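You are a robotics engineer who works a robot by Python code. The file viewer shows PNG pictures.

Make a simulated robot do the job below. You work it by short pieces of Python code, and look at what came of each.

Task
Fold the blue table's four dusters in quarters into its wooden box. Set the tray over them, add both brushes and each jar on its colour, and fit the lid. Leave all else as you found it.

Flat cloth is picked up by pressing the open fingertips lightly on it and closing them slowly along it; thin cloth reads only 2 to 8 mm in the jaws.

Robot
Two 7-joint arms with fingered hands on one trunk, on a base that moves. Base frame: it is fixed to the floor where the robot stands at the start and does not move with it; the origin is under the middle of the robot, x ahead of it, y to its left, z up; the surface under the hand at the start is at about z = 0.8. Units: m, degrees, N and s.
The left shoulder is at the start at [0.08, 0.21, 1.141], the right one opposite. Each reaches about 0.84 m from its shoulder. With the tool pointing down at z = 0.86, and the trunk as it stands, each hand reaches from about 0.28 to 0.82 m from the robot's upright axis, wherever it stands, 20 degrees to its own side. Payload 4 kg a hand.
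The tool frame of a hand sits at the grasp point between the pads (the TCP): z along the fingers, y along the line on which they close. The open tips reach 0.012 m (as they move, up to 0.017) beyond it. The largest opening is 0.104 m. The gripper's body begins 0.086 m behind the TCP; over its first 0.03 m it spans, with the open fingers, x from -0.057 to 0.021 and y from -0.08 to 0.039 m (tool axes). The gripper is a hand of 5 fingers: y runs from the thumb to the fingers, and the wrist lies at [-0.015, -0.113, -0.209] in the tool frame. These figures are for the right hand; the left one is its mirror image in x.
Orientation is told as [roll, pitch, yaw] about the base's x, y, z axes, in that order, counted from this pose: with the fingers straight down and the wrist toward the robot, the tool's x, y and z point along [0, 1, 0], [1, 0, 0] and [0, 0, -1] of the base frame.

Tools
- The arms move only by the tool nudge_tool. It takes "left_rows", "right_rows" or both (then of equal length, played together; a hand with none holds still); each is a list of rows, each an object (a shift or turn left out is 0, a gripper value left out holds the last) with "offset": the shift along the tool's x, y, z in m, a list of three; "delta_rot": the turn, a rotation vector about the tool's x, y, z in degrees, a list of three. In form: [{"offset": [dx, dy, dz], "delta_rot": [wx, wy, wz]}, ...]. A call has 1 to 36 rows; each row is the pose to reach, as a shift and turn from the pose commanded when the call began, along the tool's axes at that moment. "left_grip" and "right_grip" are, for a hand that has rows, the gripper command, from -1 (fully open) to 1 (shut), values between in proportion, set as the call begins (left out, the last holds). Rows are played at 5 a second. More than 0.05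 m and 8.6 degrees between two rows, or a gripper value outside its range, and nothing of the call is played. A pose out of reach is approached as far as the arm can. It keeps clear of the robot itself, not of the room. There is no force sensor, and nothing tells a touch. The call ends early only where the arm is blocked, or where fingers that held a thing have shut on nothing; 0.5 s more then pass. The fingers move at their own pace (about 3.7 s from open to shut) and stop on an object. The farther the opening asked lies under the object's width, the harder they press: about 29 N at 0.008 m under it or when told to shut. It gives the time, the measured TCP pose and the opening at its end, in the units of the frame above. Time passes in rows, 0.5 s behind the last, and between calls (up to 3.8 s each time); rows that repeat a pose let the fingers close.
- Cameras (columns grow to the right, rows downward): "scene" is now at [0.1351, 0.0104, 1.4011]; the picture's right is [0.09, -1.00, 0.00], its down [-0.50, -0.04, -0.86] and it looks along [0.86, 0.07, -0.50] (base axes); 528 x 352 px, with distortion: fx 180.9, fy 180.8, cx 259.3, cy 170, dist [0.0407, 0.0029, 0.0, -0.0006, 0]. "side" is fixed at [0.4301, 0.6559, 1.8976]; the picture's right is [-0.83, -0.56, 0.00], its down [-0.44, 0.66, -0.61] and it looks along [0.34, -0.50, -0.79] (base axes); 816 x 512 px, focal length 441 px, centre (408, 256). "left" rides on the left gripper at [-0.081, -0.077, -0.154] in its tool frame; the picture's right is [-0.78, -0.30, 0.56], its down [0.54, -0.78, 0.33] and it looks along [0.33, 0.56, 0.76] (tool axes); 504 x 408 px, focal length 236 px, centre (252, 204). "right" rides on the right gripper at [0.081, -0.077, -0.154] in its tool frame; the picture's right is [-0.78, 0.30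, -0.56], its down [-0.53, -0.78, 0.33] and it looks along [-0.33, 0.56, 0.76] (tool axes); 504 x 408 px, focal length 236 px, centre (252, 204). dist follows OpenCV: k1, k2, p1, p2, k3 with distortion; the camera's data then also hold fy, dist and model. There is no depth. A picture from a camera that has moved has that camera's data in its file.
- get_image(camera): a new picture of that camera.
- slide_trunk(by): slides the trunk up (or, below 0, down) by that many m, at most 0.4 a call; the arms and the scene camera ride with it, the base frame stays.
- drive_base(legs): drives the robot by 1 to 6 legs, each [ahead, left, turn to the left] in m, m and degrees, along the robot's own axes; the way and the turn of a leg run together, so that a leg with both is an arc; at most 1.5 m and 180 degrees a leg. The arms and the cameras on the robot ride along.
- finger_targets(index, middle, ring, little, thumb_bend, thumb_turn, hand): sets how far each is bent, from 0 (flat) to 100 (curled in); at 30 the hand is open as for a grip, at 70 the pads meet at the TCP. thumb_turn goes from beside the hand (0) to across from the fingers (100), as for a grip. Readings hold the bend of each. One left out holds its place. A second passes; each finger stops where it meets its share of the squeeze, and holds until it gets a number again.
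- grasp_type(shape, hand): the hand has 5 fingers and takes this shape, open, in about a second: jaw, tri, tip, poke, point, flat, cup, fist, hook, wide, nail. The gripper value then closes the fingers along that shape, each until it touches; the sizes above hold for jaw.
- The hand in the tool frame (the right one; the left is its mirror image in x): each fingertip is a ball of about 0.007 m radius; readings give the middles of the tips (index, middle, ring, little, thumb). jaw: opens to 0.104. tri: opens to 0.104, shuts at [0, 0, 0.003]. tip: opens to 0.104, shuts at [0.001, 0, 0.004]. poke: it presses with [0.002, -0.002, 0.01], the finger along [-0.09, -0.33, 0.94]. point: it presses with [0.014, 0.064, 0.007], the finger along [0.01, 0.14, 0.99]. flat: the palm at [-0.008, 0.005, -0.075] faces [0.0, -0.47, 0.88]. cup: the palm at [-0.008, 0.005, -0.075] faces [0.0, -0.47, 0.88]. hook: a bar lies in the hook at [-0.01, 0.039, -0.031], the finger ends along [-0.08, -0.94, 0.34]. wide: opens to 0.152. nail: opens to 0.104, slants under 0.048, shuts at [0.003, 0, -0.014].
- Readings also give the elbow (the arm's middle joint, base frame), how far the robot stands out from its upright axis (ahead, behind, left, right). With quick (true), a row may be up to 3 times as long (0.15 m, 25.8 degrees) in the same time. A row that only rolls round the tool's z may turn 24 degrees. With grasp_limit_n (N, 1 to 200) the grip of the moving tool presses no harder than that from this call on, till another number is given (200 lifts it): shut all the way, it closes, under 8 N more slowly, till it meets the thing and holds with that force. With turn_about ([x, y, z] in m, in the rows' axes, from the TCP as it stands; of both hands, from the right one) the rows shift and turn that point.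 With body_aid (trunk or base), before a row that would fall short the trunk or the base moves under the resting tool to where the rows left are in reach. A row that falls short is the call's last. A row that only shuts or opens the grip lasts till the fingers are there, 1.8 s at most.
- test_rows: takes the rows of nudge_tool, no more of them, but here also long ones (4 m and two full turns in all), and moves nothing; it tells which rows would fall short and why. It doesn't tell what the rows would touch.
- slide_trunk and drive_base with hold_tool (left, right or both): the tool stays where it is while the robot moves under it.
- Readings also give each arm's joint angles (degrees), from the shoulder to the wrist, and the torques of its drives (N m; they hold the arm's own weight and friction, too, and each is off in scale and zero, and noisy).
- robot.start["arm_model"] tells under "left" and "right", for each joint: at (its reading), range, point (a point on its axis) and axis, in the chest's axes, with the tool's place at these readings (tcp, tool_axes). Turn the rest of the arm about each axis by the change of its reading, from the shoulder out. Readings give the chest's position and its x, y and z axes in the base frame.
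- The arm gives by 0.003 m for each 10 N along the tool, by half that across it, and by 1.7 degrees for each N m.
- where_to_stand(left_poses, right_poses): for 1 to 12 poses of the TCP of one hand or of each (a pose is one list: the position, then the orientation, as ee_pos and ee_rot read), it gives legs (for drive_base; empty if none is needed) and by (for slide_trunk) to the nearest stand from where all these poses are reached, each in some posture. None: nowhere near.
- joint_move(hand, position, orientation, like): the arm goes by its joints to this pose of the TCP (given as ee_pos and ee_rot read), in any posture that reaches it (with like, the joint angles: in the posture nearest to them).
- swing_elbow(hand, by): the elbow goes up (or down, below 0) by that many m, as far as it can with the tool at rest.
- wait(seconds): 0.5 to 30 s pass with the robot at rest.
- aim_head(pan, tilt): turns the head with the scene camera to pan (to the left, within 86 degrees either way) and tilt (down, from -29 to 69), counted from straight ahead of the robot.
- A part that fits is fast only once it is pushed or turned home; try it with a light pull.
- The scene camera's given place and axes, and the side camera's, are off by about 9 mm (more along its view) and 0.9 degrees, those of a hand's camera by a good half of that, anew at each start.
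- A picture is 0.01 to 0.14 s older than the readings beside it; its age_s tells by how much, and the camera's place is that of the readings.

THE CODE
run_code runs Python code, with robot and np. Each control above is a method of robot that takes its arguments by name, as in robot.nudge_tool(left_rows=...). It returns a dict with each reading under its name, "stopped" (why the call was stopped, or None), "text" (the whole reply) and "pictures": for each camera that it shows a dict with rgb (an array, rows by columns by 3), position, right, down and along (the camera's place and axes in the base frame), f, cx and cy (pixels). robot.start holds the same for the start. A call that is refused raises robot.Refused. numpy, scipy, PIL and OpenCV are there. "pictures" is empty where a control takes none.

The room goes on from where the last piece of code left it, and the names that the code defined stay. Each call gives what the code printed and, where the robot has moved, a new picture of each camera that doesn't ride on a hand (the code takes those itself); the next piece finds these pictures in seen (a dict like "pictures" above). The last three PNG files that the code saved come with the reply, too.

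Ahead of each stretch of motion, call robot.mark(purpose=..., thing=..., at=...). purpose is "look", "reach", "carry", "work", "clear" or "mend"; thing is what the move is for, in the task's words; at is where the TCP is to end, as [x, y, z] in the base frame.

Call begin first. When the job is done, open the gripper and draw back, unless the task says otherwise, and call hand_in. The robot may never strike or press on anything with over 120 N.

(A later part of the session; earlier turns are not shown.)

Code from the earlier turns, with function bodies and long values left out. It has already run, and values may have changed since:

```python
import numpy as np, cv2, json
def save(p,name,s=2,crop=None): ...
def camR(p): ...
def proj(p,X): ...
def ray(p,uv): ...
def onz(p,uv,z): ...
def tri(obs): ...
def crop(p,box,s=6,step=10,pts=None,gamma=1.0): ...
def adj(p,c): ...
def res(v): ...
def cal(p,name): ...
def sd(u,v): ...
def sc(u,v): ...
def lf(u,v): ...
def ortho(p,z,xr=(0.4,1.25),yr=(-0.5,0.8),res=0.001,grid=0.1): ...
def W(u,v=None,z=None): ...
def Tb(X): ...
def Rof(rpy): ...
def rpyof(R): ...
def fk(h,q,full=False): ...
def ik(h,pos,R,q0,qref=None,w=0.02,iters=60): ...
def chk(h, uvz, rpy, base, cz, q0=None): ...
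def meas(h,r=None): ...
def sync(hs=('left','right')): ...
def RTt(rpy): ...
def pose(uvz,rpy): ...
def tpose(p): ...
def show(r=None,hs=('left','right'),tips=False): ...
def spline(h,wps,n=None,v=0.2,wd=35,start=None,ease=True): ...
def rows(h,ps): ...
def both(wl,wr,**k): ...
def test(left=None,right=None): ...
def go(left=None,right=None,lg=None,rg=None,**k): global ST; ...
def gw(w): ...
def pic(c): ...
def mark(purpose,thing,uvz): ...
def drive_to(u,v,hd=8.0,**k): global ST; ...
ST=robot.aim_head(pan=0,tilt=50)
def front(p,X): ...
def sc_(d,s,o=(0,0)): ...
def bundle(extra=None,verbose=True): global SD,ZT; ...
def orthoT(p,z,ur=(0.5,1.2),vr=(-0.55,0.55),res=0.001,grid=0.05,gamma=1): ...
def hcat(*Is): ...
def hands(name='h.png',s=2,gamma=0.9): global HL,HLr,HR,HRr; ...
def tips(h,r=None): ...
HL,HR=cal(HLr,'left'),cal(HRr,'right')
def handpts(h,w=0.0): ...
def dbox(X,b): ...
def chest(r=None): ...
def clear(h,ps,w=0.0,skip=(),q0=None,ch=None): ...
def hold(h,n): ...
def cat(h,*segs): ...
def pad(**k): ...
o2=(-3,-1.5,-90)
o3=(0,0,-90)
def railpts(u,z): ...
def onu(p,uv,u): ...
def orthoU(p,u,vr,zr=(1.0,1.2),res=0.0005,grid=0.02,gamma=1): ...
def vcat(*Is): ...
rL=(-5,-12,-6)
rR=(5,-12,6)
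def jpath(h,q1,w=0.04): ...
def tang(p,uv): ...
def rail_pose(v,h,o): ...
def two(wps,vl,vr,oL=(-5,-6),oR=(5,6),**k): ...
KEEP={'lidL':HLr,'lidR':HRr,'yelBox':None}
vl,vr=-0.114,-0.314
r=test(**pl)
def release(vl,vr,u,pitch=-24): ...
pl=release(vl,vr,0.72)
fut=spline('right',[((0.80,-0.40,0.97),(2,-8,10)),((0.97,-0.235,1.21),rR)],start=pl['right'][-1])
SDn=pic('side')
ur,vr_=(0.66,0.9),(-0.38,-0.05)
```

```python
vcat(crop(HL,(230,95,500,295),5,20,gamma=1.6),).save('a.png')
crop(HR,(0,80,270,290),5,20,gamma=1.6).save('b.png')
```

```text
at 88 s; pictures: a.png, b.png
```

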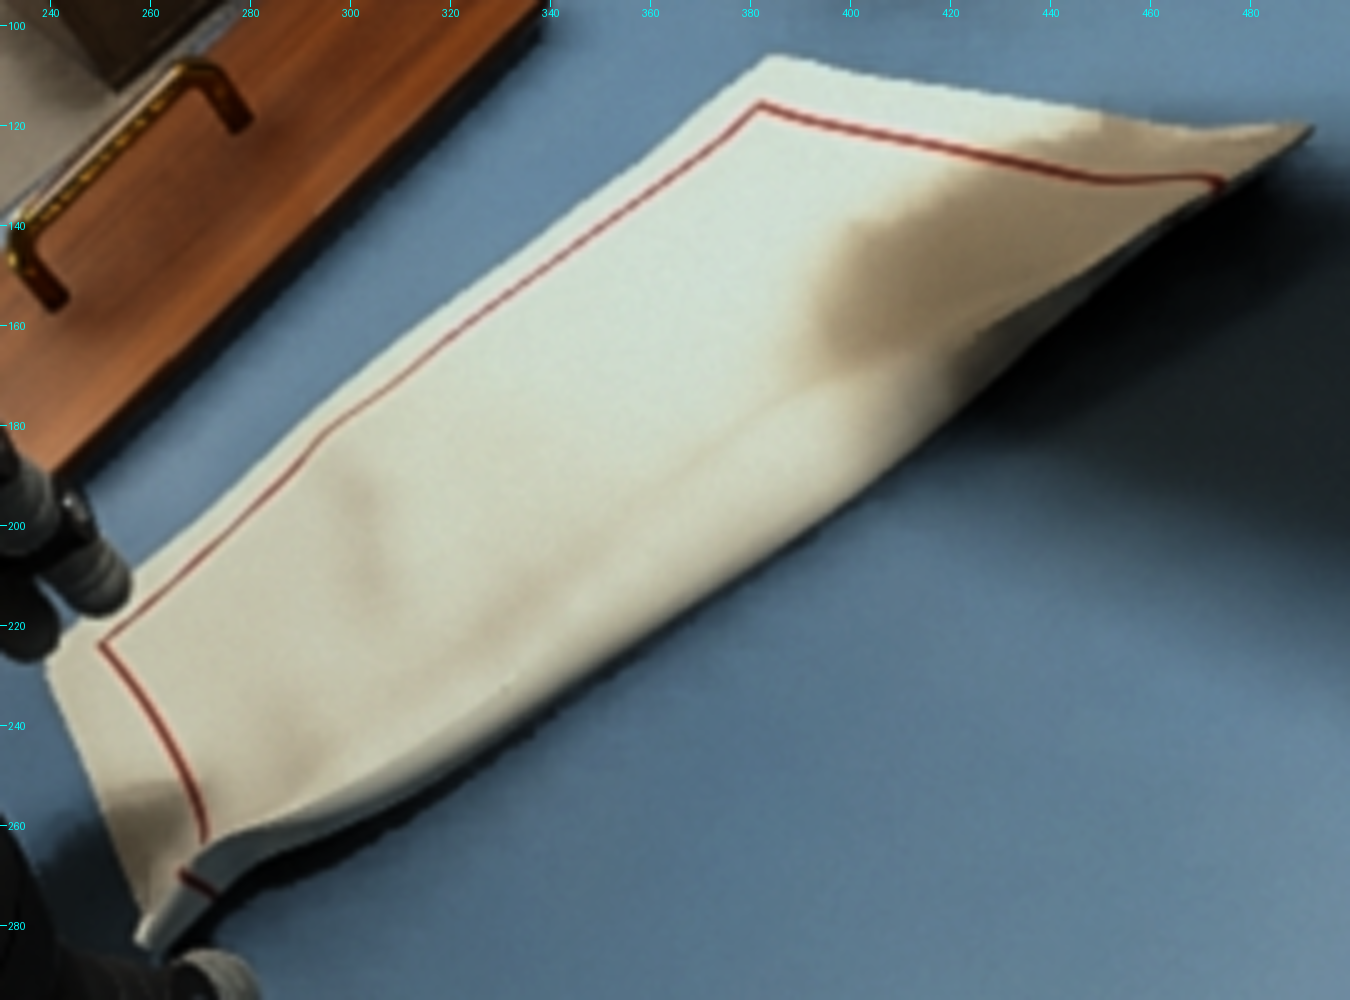

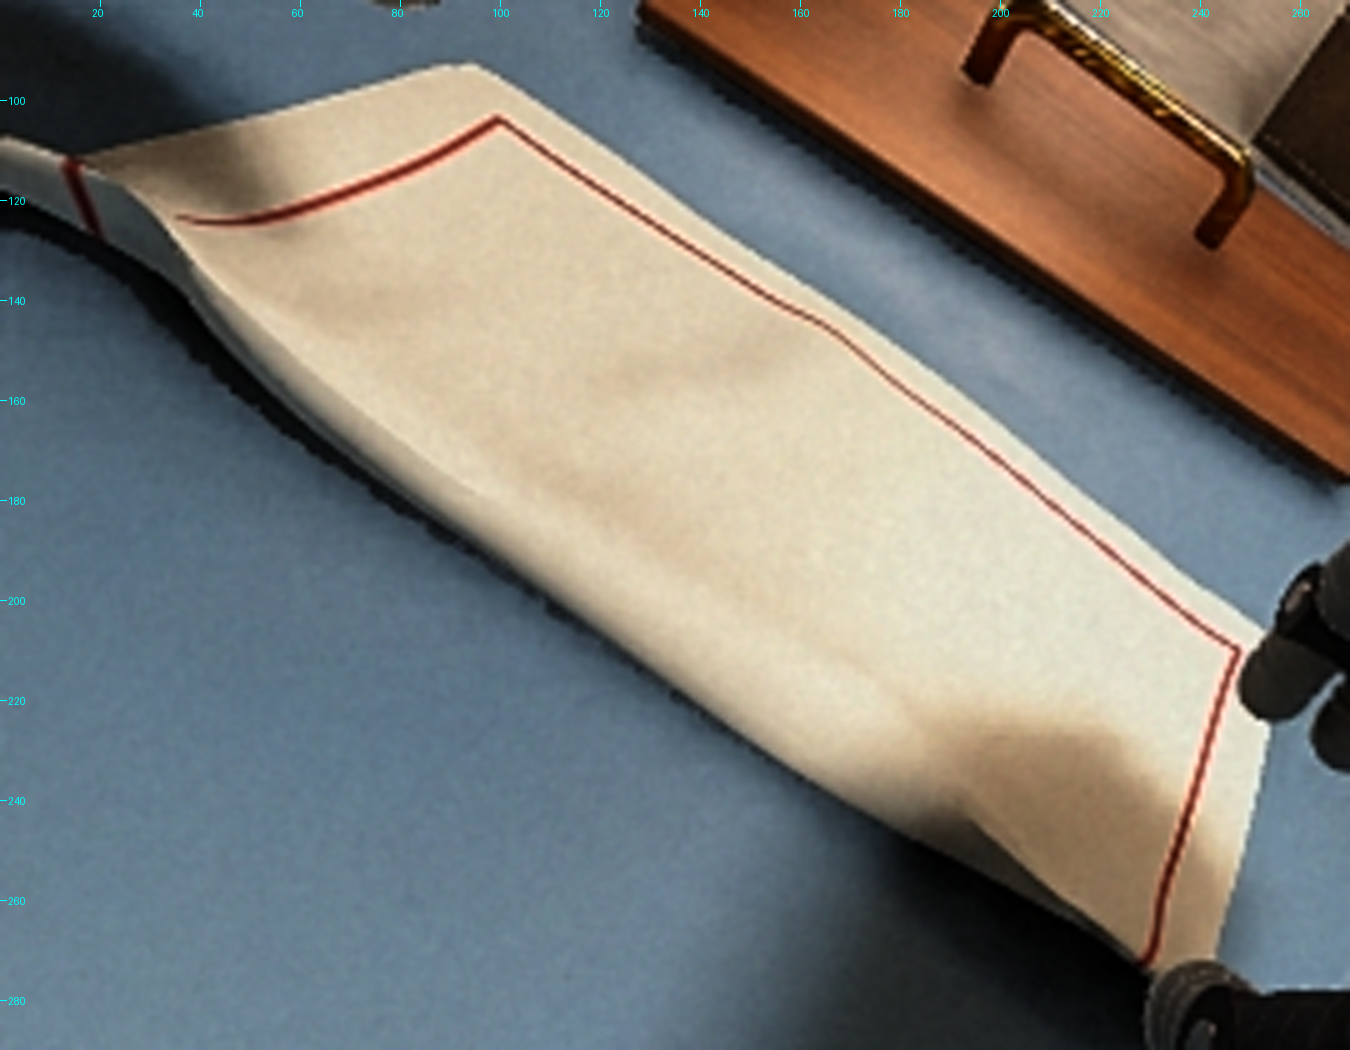

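```python
def pinch2(u,v,rwait=((0.80,-0.41,0.97),(2,-8,10)),zc=0.807):
    pl=pad(left=cat('left',([((u-0.04,v+0.048,0.897),(-3,-9,-48)),((u,v,0.85),o2)],dict(wd=40)),([((u,v,zc),o2)],dict(n=5))),
           right=cat('right',([rwait],dict(n=8))))
    for h in pl: clear(h,pl[h],0.06)
    return pl
pl=pinch2(0.758,-0.2095)
r=test(**pl)
if 'every row is in reach' in r['text']:
    mark('reach','white duster',(0.758,-0.2095,0.807))
    go(**pl); show()
    mark('work','white duster',(0.758,-0.2095,0.808))
    go(left=spline('left',[((0.758,-0.2095,0.808),o2)],n=11),lg=1); show(hs=('left',),tips=True); hands()
```

```text
left ikerr 0.000 q [-7.0, 59.0, -63.0, 26.0, 93.0, -59.0, -74.0] {'table': (-0.004, 17, [-0.0, -0.037, 0.002])}
right ikerr 0.000 q [-18.0, 45.0, 56.0, 88.0, -3.0, -85.0, -49.0] {}
every row is in reach
left fingertips at the last pose, as now bent (base frame): [[0.779, -0.14, 0.804], [0.796, -0.138, 0.803], [0.813, -0.136, 0.806], [0.829, -0.135, 0.817], [0.775, -0.063, 0.803]]
right fingertips at the last pose, as now bent (base frame): [[0.875, -0.28, 0.97], [0.88, -0.296, 0.969], [0.886, -0.312, 0.973], [0.891, -0.326, 0.984], [0.823, -0.303, 0.963]]
t 92.0 stopped None base [ 0.212 -0.121] 8.0 chest z 1.2528
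  left [ 0.7584 -0.2116  0.8125] [ -3.1  -1.  -90.2] dev mm [ 0.4 -2.1  5.5] w 0.0623 q [-5.5, 62.3, -78.3, 28.3, 105.9, -56.3, -72.5] elb [0.56 0.08 1.11]
  right [ 0.8001 -0.4102  0.9697] [ 2.  -8.1 10.2] dev mm [ 0.1 -0.2 -0.3] w 0.043 q [-18.5, 46.0, 57.9, 88.9, -3.1, -85.8, -50.8] elb [ 0.49 -0.25  1.04]
t 97.4 stopped None base [ 0.212 -0.121] 8.0 chest z 1.2527
  left [ 0.7592 -0.2105  0.8115] [ -3.1  -1.4 -90.1] dev mm [ 1.2 -1.   3.5] w 0.0 q [-5.3, 62.0, -78.0, 28.2, 106.1, -56.3, -73.1] elb [0.56 0.09 1.11]
    bend [72.0, 73.0, 72.0, 72.0, 62.0, 100.0] tips [[-0.0061, -0.0027, 0.0016], [0.0109, -0.0044, 0.0016], [0.0277, -0.0009, 0.0018], [0.0421, 0.0004, -0.0114], [-0.0008, -0.017, 0.0018]] tq [1.07, 12.29, 0.66, 2.48, 0.15, 0.31, -0.01]
at 97 s; pictures: scene, side
```

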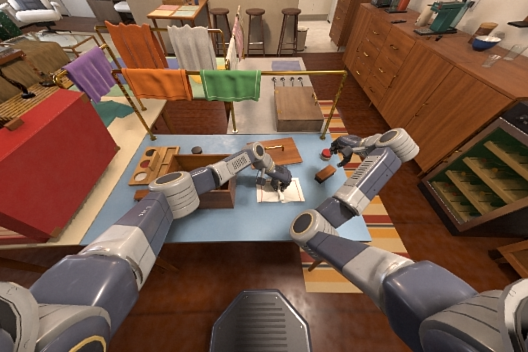

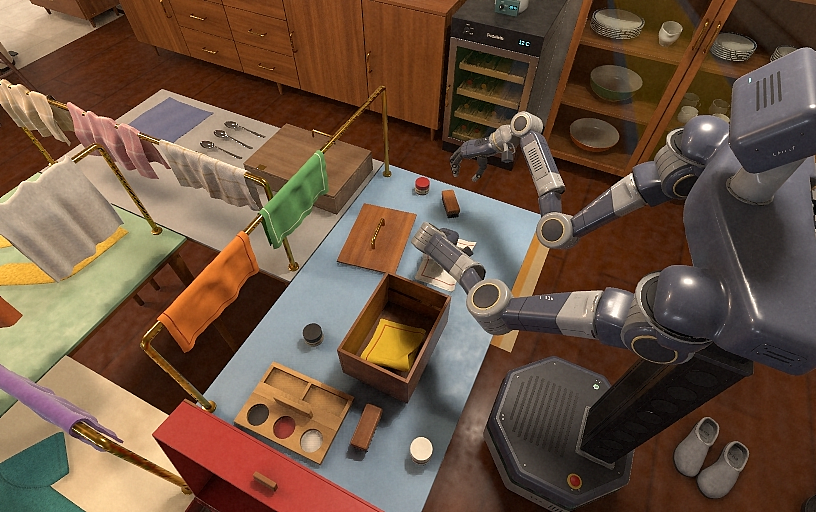

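View /workdir/runs/start0/h.png

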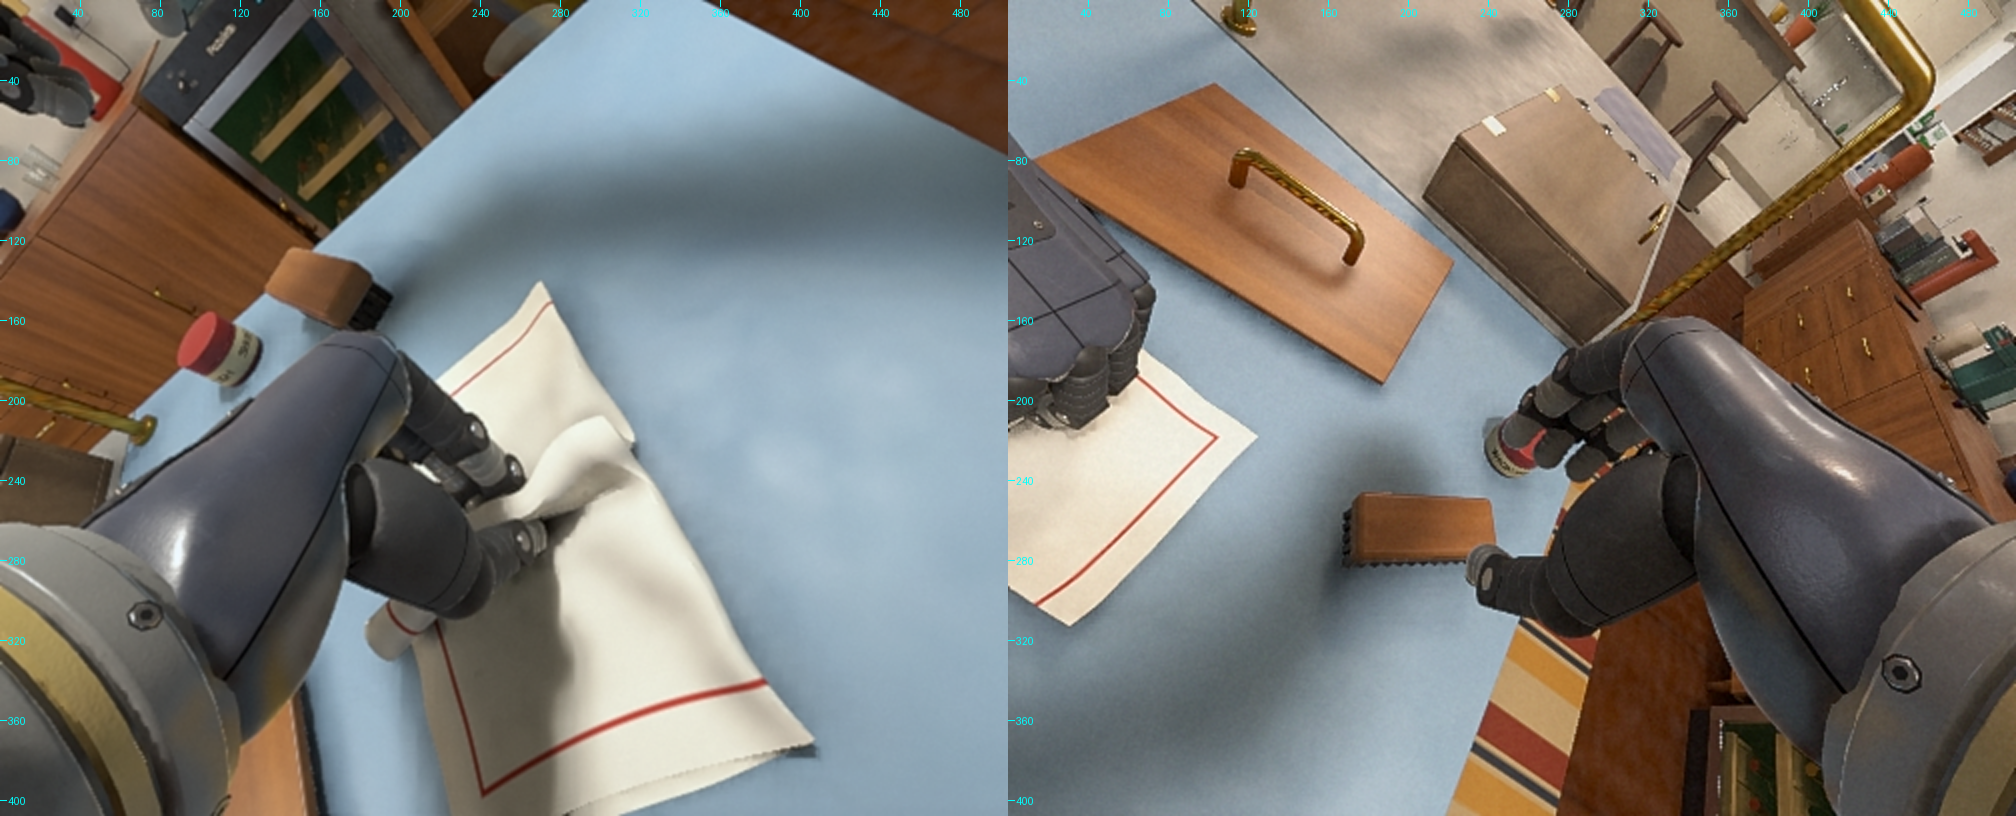

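```python
KEEP['brushR']=HRr; KEEP['brushR_L']=HLr
def to_box(u,v,zend=0.948):
    return cat('left',([((u,v,0.88),o2),((u+0.002,v+0.02,0.98),(-1,0,-90)),((0.762,-0.13,1.06),o3),((0.764,-0.04,1.08),o3),((0.766,0.036,1.04),o3),((0.766,0.04,zend),o3)],dict(v=0.14)))
pl=to_box(0.758,-0.2095); print(len(pl)); clear('left',pl)
r=test(left=pl)
if 'every row is in reach' in r['text']:
    mark('carry','white duster',(0.766,0.04,0.948))
    go(left=pl); show(hs=('left',)); hands()
    hcat(crop(pic('scene'),(150,130,260,215),8,10,gamma=0.9),crop(HL,(160,140,420,408),3,20,gamma=0.9)).save('a.png')
```

```text
25
left ikerr 0.000 q [36.0, 67.0, -72.0, 60.0, 96.0, -81.0, -73.0] {'boxR': (0.031, 24, [0.011, 0.007, 0.003]), 'table': (0.01, 0, [0.011, 0.007, 0.003])}
every row is in reach
left fingertips at the last pose, as now bent (base frame): [[0.747, 0.148, 0.946], [0.764, 0.152, 0.946], [0.781, 0.151, 0.947], [0.795, 0.151, 0.96], [0.75, 0.163, 0.946]]
t 102.9 stopped None base [ 0.212 -0.121] 8.0 chest z 1.252
  left [0.7661 0.0399 0.9475] [ -0.2   0.2 -90.1] dev mm [ 0.1 -0.1 -0.5] w 0.0 q [38.1, 72.9, -82.3, 61.1, 106.3, -75.6, -73.0] elb [0.51 0.28 1.16]
at 104 s; pictures: scene, side, a.png
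```

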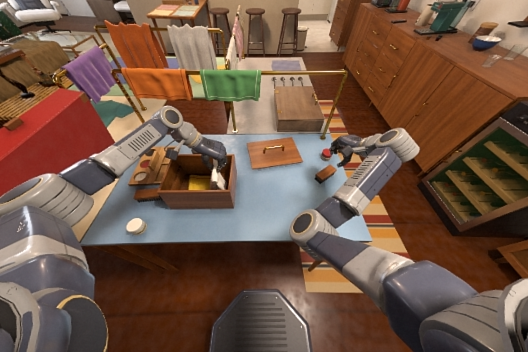

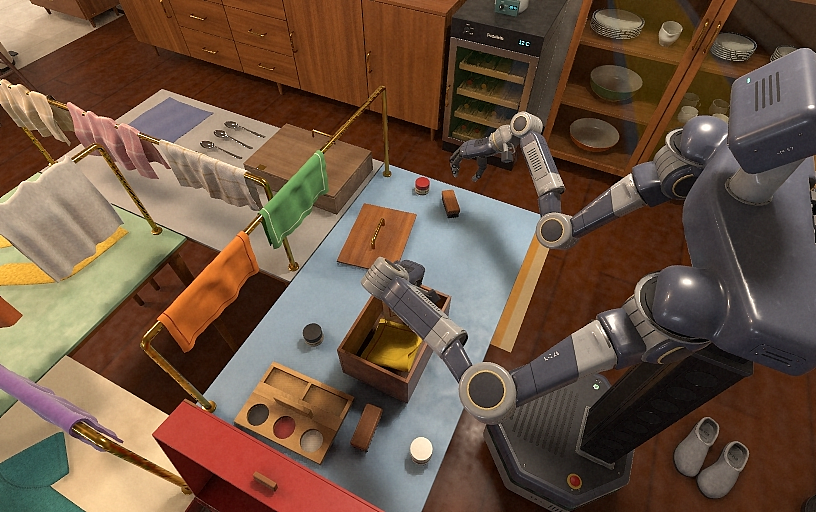

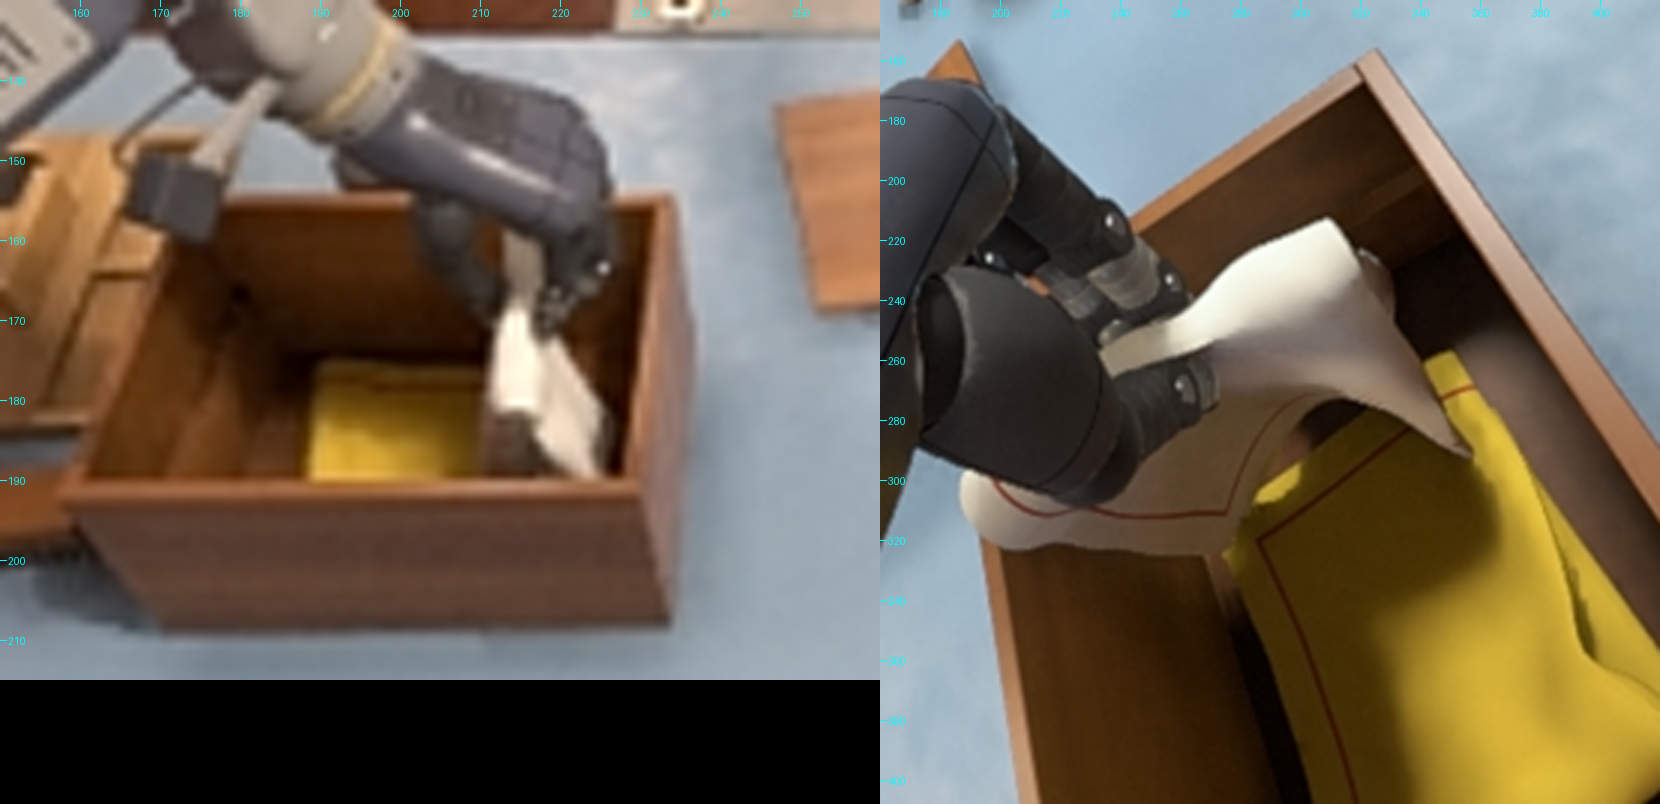

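```python
def lay_in(dz,vend=0.145,v0=0.031):
    return spline('left',[((0.768,v0,0.924+dz),o3),((0.768,0.06,0.905+dz),o3),((0.768,0.103,0.878+dz),(0,-1,-90)),((0.768,vend-0.01,0.852+dz),(0,-2,-90)),((0.768,vend,0.831+dz),o3)],v=0.1)
pl=lay_in(0.007); clear('left',pl)
mark('carry','white duster',(0.768,0.145,0.838))
go(left=pl); show(hs=('left',)); hands()
hcat(crop(pic('scene'),(150,130,260,215),8,10,gamma=0.9),crop(HL,(160,140,420,408),3,20,gamma=0.9)).save('a.png')
```

```text
left ikerr 0.000 q [38.0, 61.0, -72.0, 38.0, 96.0, -81.0, -99.0] {'boxF': (0.033, 10, [0.043, 0.026, -0.085]), 'boxR': (0.012, 1, [-0.006, 0.029, -0.022]), 'boxL': (0.02, 10, [0.015, -0.058, -0.135]), 'table': (0.027, 10, [-0.006, 0.007, 0.003])}
t 106.3 stopped None base [ 0.212 -0.121] 8.0 chest z 1.2523
  left [0.7678 0.1458 0.8377] [  0.    0.2 -90. ] dev mm [-0.2  0.8 -0.3] w 0.0 q [40.0, 64.1, -81.8, 39.2, 104.9, -77.8, -98.9] elb [0.49 0.28 1.12]
at 106 s; pictures: scene, side, a.png
```

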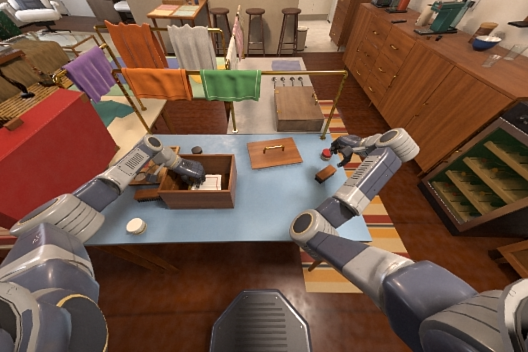

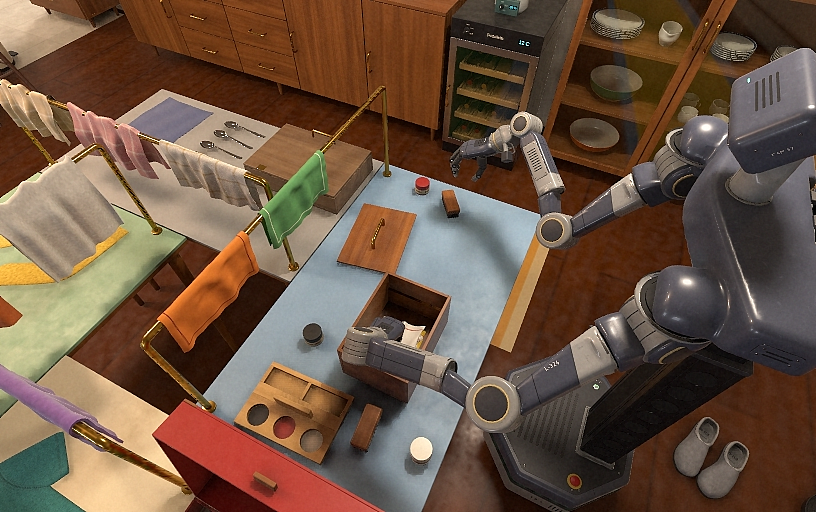

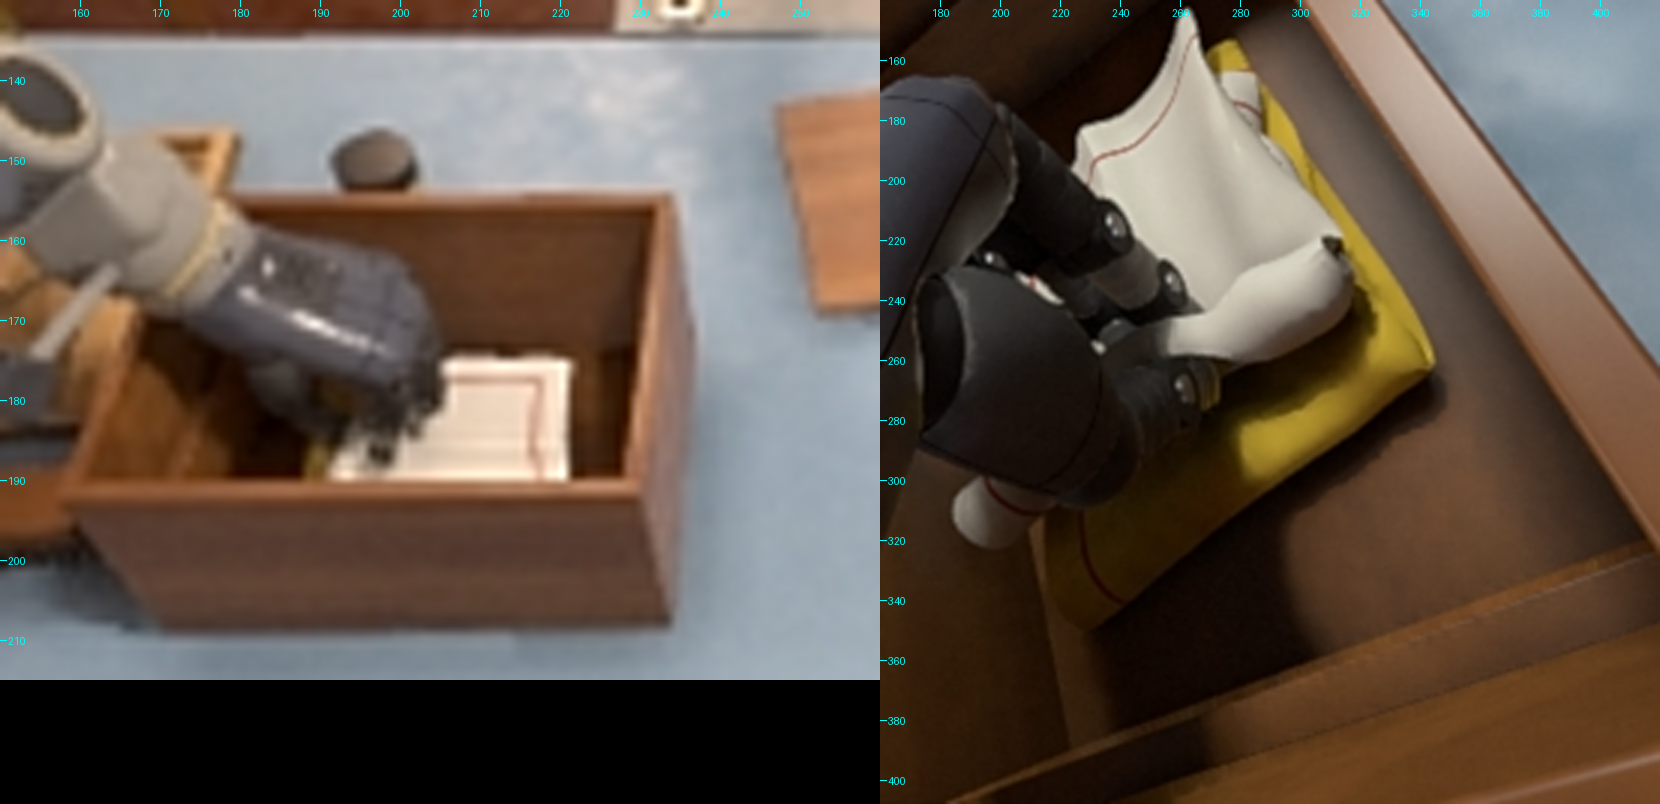

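```python
def let_go(v,z):
    return cat('left',4,([((0.768,v+0.009,z+0.016),o3),((0.768,v+0.019,z+0.046),o3),((0.768,v+0.019,0.935),o3),((0.768,v+0.012,0.98),o3)],dict(v=0.11)))
pl=let_go(0.145,0.838); clear('left',pl,0.04)
mark('clear','white duster',(0.768,0.157,0.98))
go(left=pl,lg=gw(0.042)); show(hs=('left',)); hands()
hcat(crop(pic('scene'),(150,130,260,215),8,10,gamma=1),crop(HL,(220,150,420,380),4,20,gamma=0.9)).save('a.png')
orthoT(HL,0.818,(0.66,0.89),(-0.03,0.27),0.0004).save('b.png')
```

```text
left ikerr 0.000 q [44.0, 73.0, -70.0, 51.0, 101.0, -92.0, -85.0] {'boxF': (0.033, 3, [0.043, 0.026, -0.085]), 'boxL': (0.02, 0, [0.015, -0.058, -0.135]), 'table': (0.027, 0, [-0.006, 0.027, 0.003])}
t 110.3 stopped None base [ 0.212 -0.121] 8.0 chest z 1.252
  left [0.7682 0.1578 0.9798] [  0.1   0.2 -90. ] dev mm [ 0.2  0.8 -0.2] w 0.0406 q [46.2, 77.1, -78.8, 52.5, 109.6, -87.5, -85.7] elb [0.48 0.31 1.18]
at 110 s; pictures: scene, side, a.png, b.png
```

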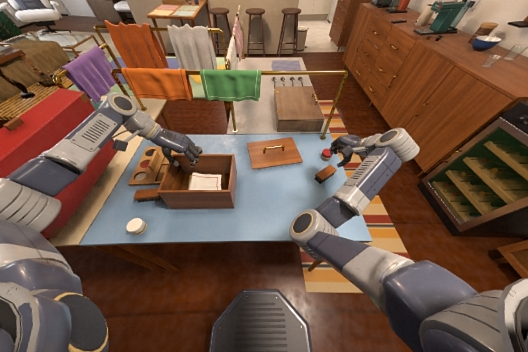

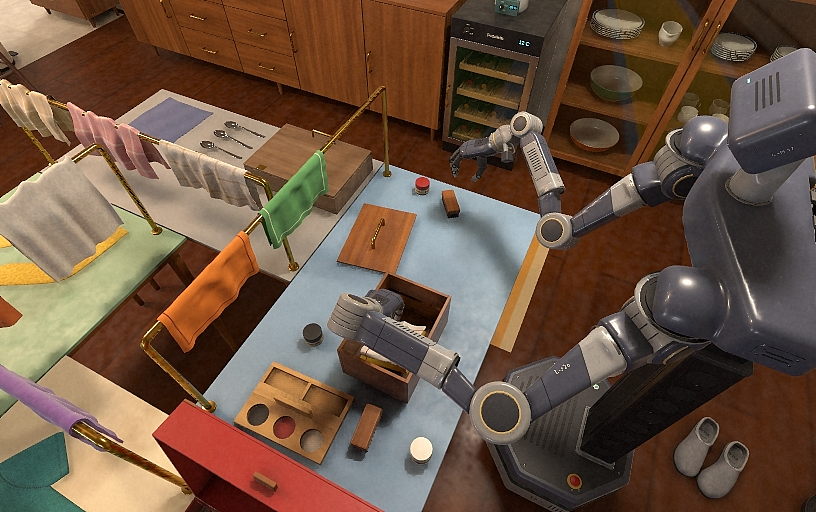

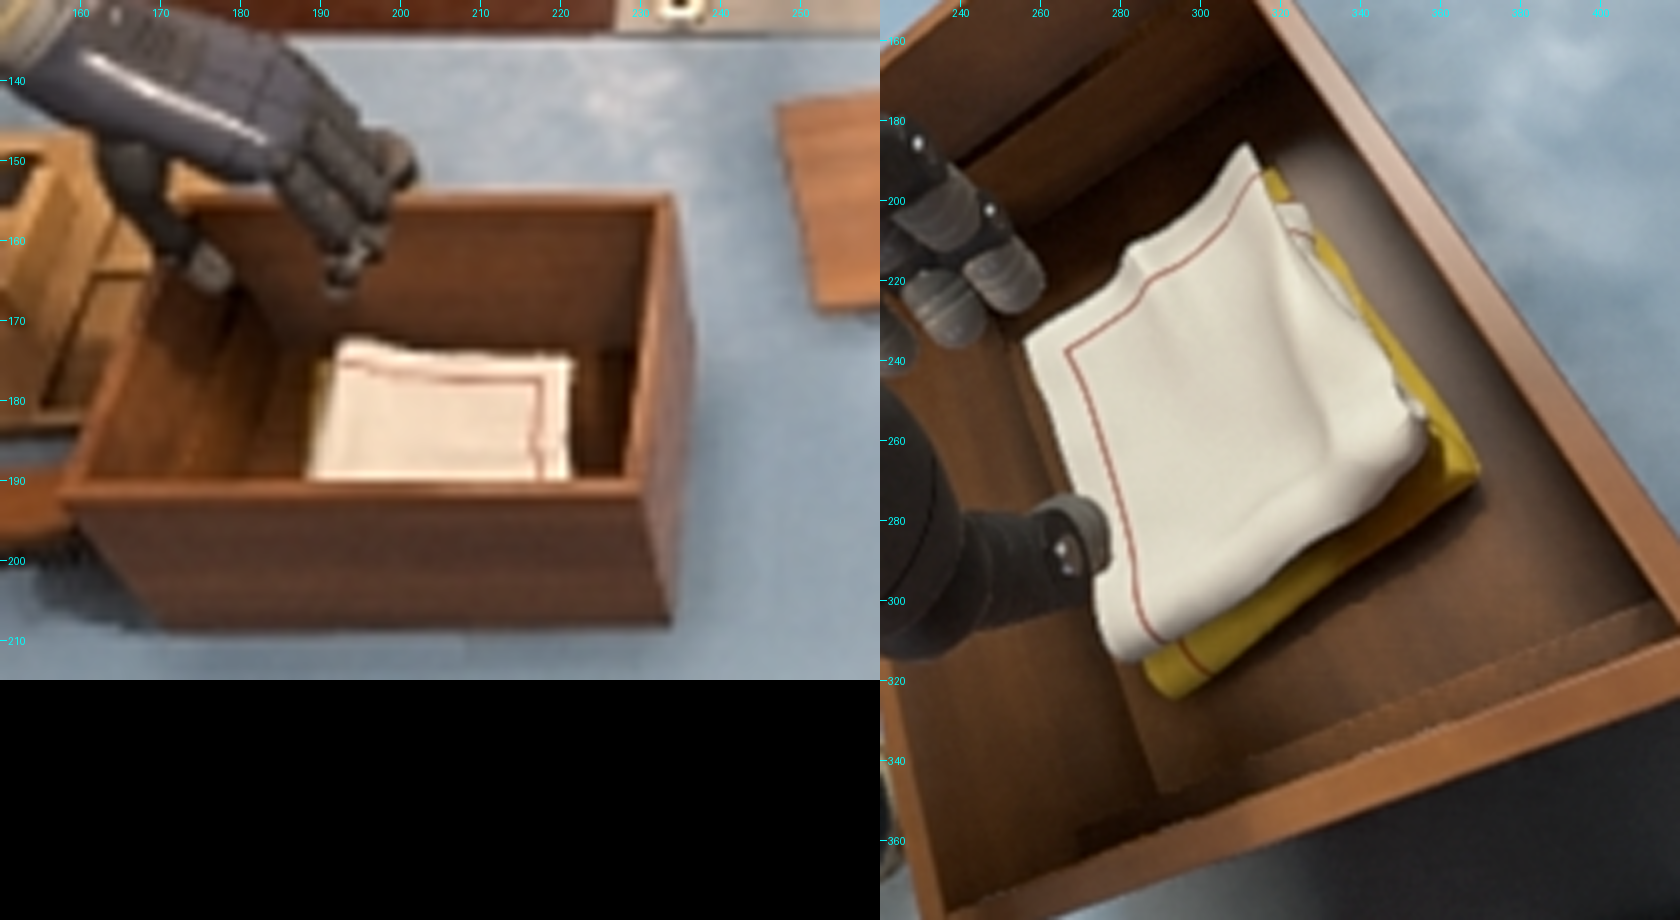

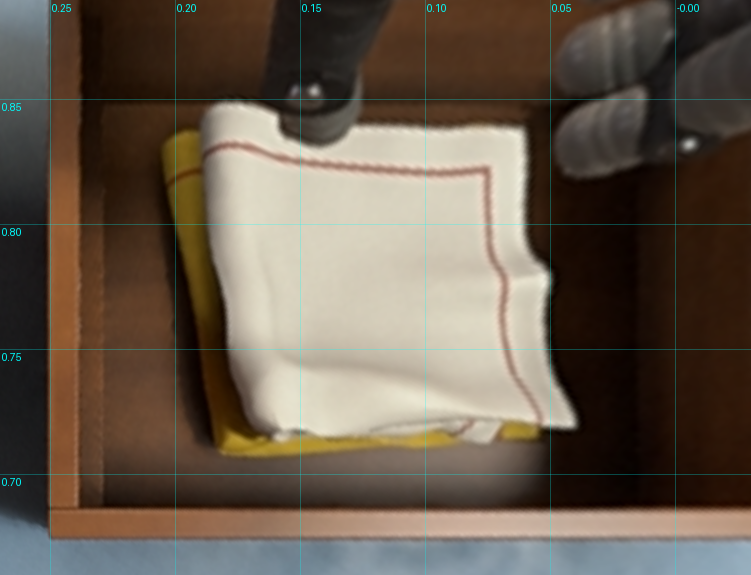

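```python
def base_uv(): return Tb([*ST['robot x, y, heading'][:2],0])[:2]
tgt=np.array([0.35,-0.10]); d=tgt-base_uv()
gl,gr=0.096,-0.098
pl=both([((0.83,0.125,1.08),(-2,-5,-55)),((1.107-d[0],gl-d[1],1.21),rL)],[((0.86,-0.31,1.07),(3,-10,8)),((1.107-d[0],gr-d[1],1.21),rR)])
for h in pl: clear(h,pl[h],0.042)
r=test(**pl)
if 'every row is in reach' in r['text']:
    mark('reach','green duster',(1.107,gl,1.21))
    go(**pl); show()
    if not ST['stopped']:
        drive_to(*tgt); show(); hands()
        SDn=pic('side'); crop(SDn,(330,270,460,400),7,10).save('a.png')
```

```text
left ikerr 0.000 q [24.0, 96.0, -65.0, 43.0, 69.0, -63.0, 13.0] {}
right ikerr 0.000 q [-27.0, 92.0, 39.0, 32.0, -40.0, -67.0, 1.0] {}
every row is in reach
left fingertips at the last pose, as now bent (base frame): [[0.978, 0.204, 1.212], [0.978, 0.221, 1.211], [0.976, 0.238, 1.213], [0.977, 0.253, 1.224], [0.922, 0.208, 1.201]]
right fingertips at the last pose, as now bent (base frame): [[1.002, 0.03, 1.212], [1.007, 0.013, 1.211], [1.011, -0.003, 1.214], [1.015, -0.018, 1.224], [0.95, 0.01, 1.201]]
t 114.0 stopped None base [ 0.212 -0.121] 8.0 chest z 1.2511
  left [0.9698 0.0756 1.2104] [ -5.2 -11.9  -6. ] dev mm [0.5 0.7 0.4] w 0.0406 q [26.6, 104.5, -85.4, 44.4, 89.9, -54.6, 15.9] elb [0.55 0.24 1.32]
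  right [ 0.97   -0.1179  1.21  ] [  4.7 -11.9   6.3] dev mm [0.8 1.3 0. ] w 0.043 q [-26.6, 90.6, 33.5, 33.3, -34.9, -68.6, 1.7] elb [ 0.56 -0.19  1.24]
t 116.2 stopped None base [ 0.353 -0.096] 7.7 chest z 1.2511
  left [1.108  0.0967 1.2097] [ -5.2 -11.8  -6.1] dev mm [0. 0. 0.] w 0.0406 q [26.7, 104.5, -85.4, 44.5, 89.9, -54.6, 15.9] elb [0.68 0.26 1.32]
  right [ 1.1083 -0.0964  1.2098] [  5.1 -11.9   6.1] dev mm [0. 0. 0.] w 0.043 q [-26.7, 90.6, 33.7, 33.6, -34.6, -68.7, 1.7] elb [ 0.7  -0.16  1.24]
at 116 s; pictures: scene, side, a.png
```

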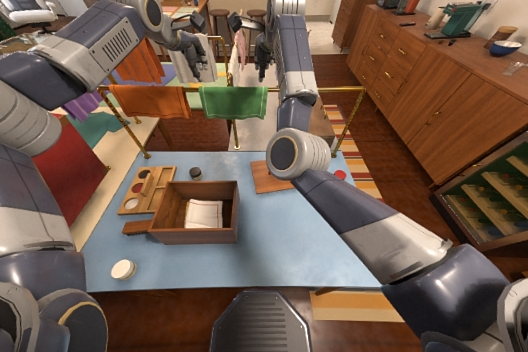

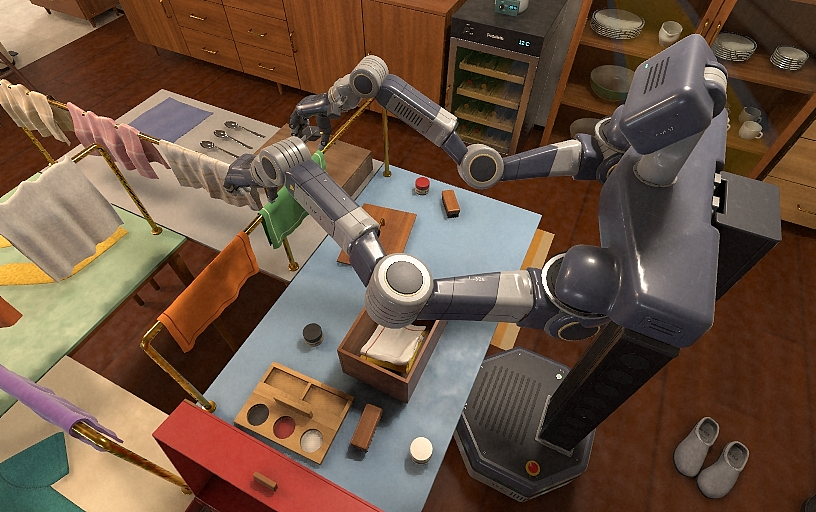

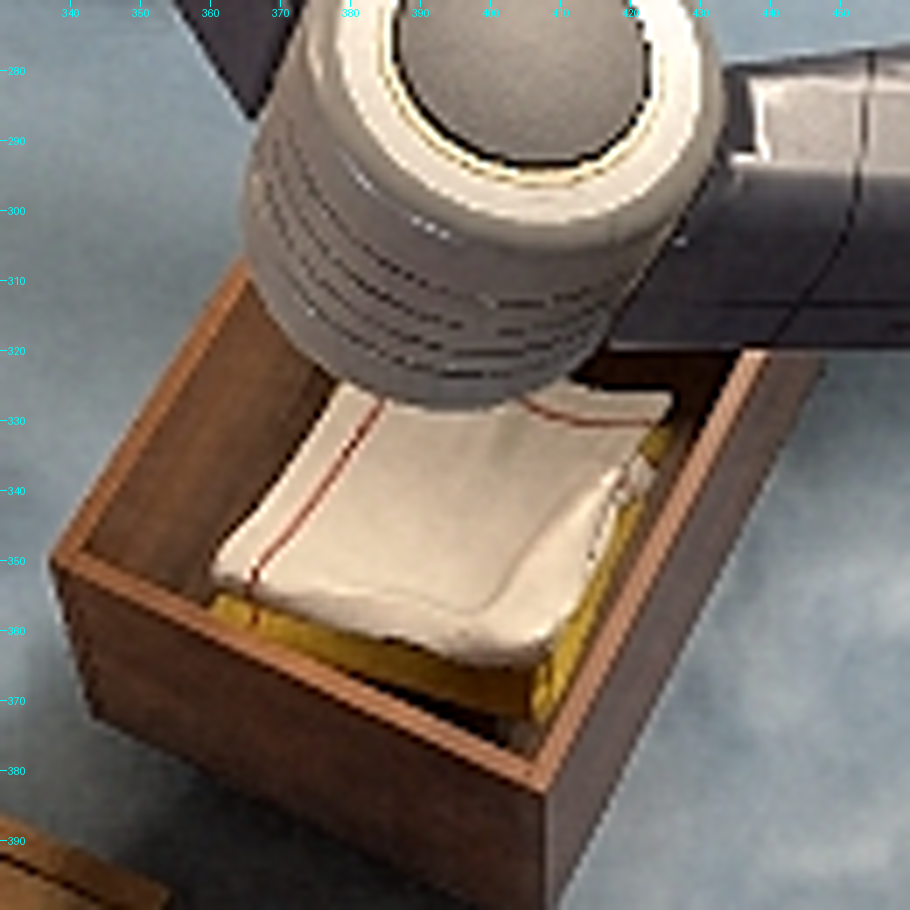

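View /workdir/runs/start0/h.png

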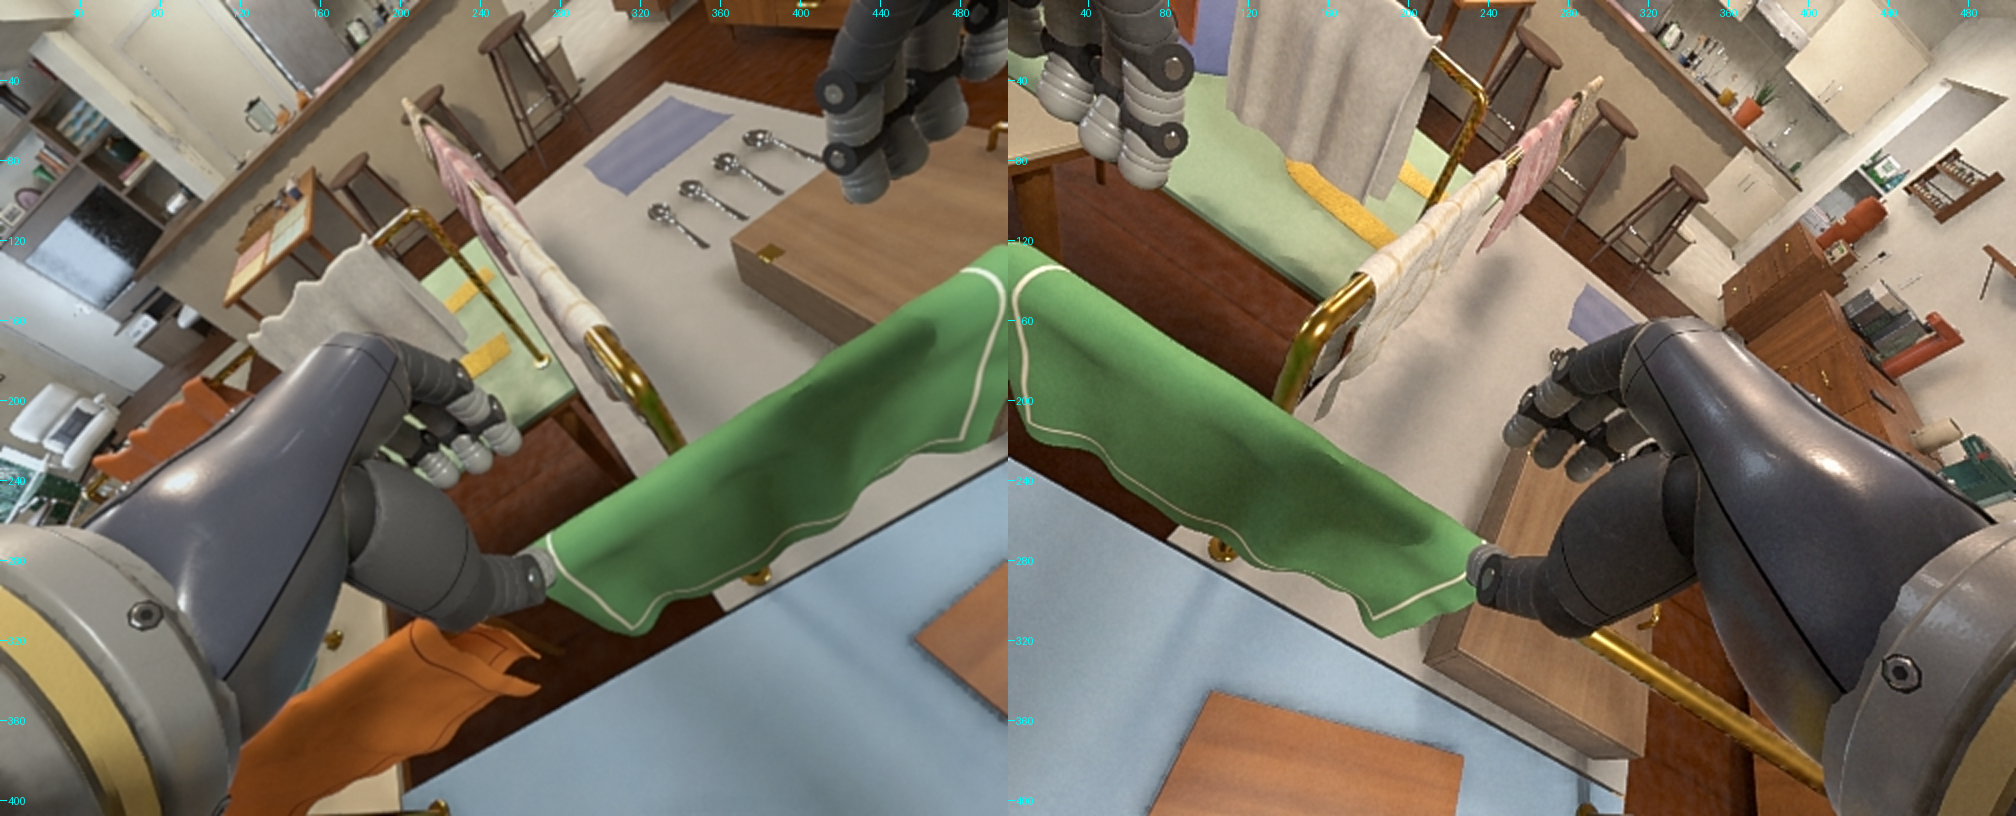

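```python
L=[tang(HL,(a/2,b/2)) for a,b in[(570,519),(750,408),(930,292)]]+[tang(HR,((a-1008)/2,b/2)) for a,b in[(1100,290),(1250,388),(1440,513)]]
ds=[c_-n@[1.107,1.151] for n,c_ in L]; print(np.round(ds,4), onu(HL,(500,150),1.1), onu(HR,(8,150),1.1))
def rail_pose(v,h,o): 
    zt=Rof(o)[:,2]; return (tuple(np.array([1.1075,v,1.1495])-zt*(0.003+h)),o)
def rail_pinch(thing,vl,vr):
    mark('reach',thing,rail_pose(vl,-0.002,rL)[0])
    go(**both([rail_pose(vl,-0.002,rL)],[rail_pose(vr,-0.002,rR)],n=6)); show()
    if ST['stopped']: return
    mark('work',thing,rail_pose(vl,0.017,rL)[0])
    a=both([rail_pose(vl,0.017,rL)],[rail_pose(vr,0.017,rR)],n=15,ease=False)
    go(left=hold('left',6)+a['left'],right=hold('right',6)+a['right'],lg=1,rg=1,grasp_limit_n=10); show(tips=True); hands()
if abs(np.mean(ds)-0.0095)<0.002: rail_pinch('green duster',gl,gr)
```

```text
[0.0113 0.0095 0.0098 0.0111 0.0107 0.0098] [ 1.1        -0.10946598  1.14792729] [1.1        0.1030132  1.14744836]
t 118.3 stopped None base [ 0.353 -0.096] 7.7 chest z 1.2503
  left [1.1064 0.0961 1.1509] [ -5.2 -11.9  -6.1] dev mm [-0.9  0.   0.4] w 0.0406 q [28.9, 99.4, -88.9, 49.8, 86.3, -48.4, 19.9] elb [0.68 0.27 1.3 ]
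  right [ 1.106  -0.0993  1.151 ] [  5.1 -11.9   6.2] dev mm [-1.3 -1.2  0.5] w 0.043 q [-28.3, 81.9, 34.5, 40.4, -32.2, -65.9, -0.5] elb [ 0.69 -0.16  1.19]
t 125.7 stopped None base [ 0.353 -0.096] 7.7 chest z 1.2503
  left [1.1032 0.0971 1.169 ] [ -5.2 -11.9  -6.1] dev mm [-0.4 -1.1  0. ] w 0.0024 q [29.1, 100.9, -87.4, 49.7, 86.9, -50.4, 19.4] elb [0.68 0.27 1.31]
    bend [69.0, 70.0, 71.0, 71.0, 69.0, 100.0] tips [[-0.006, 0.0087, 0.0041], [0.0109, 0.0086, 0.0033], [0.0271, 0.005, 0.0002], [0.043, 0.0051, -0.0118], [-0.001, -0.0073, 0.0018]] tq [1.46, 16.4, 3.77, 0.02, -0.17, 0.95, -0.01]
  right [ 1.1018 -0.1018  1.169 ] [  5.1 -11.9   6.2] dev mm [-1.7 -1.7  0. ] w 0.0056 q [-28.3, 83.5, 34.0, 41.0, -32.3, -68.1, -0.8] elb [ 0.69 -0.16  1.2 ]
    bend [69.0, 70.0, 71.0, 71.0, 72.0, 100.0] tips [[0.0061, 0.0097, 0.0033], [-0.01, 0.0075, 0.0029], [-0.0271, 0.0036, 0.0001], [-0.0423, 0.0057, -0.012], [0.0014, -0.0038, 0.0024]] tq [0.16, 17.21, -2.87, 3.9, 0.02, 0.95, -0.07]
at 126 s; pictures: scene, side
```

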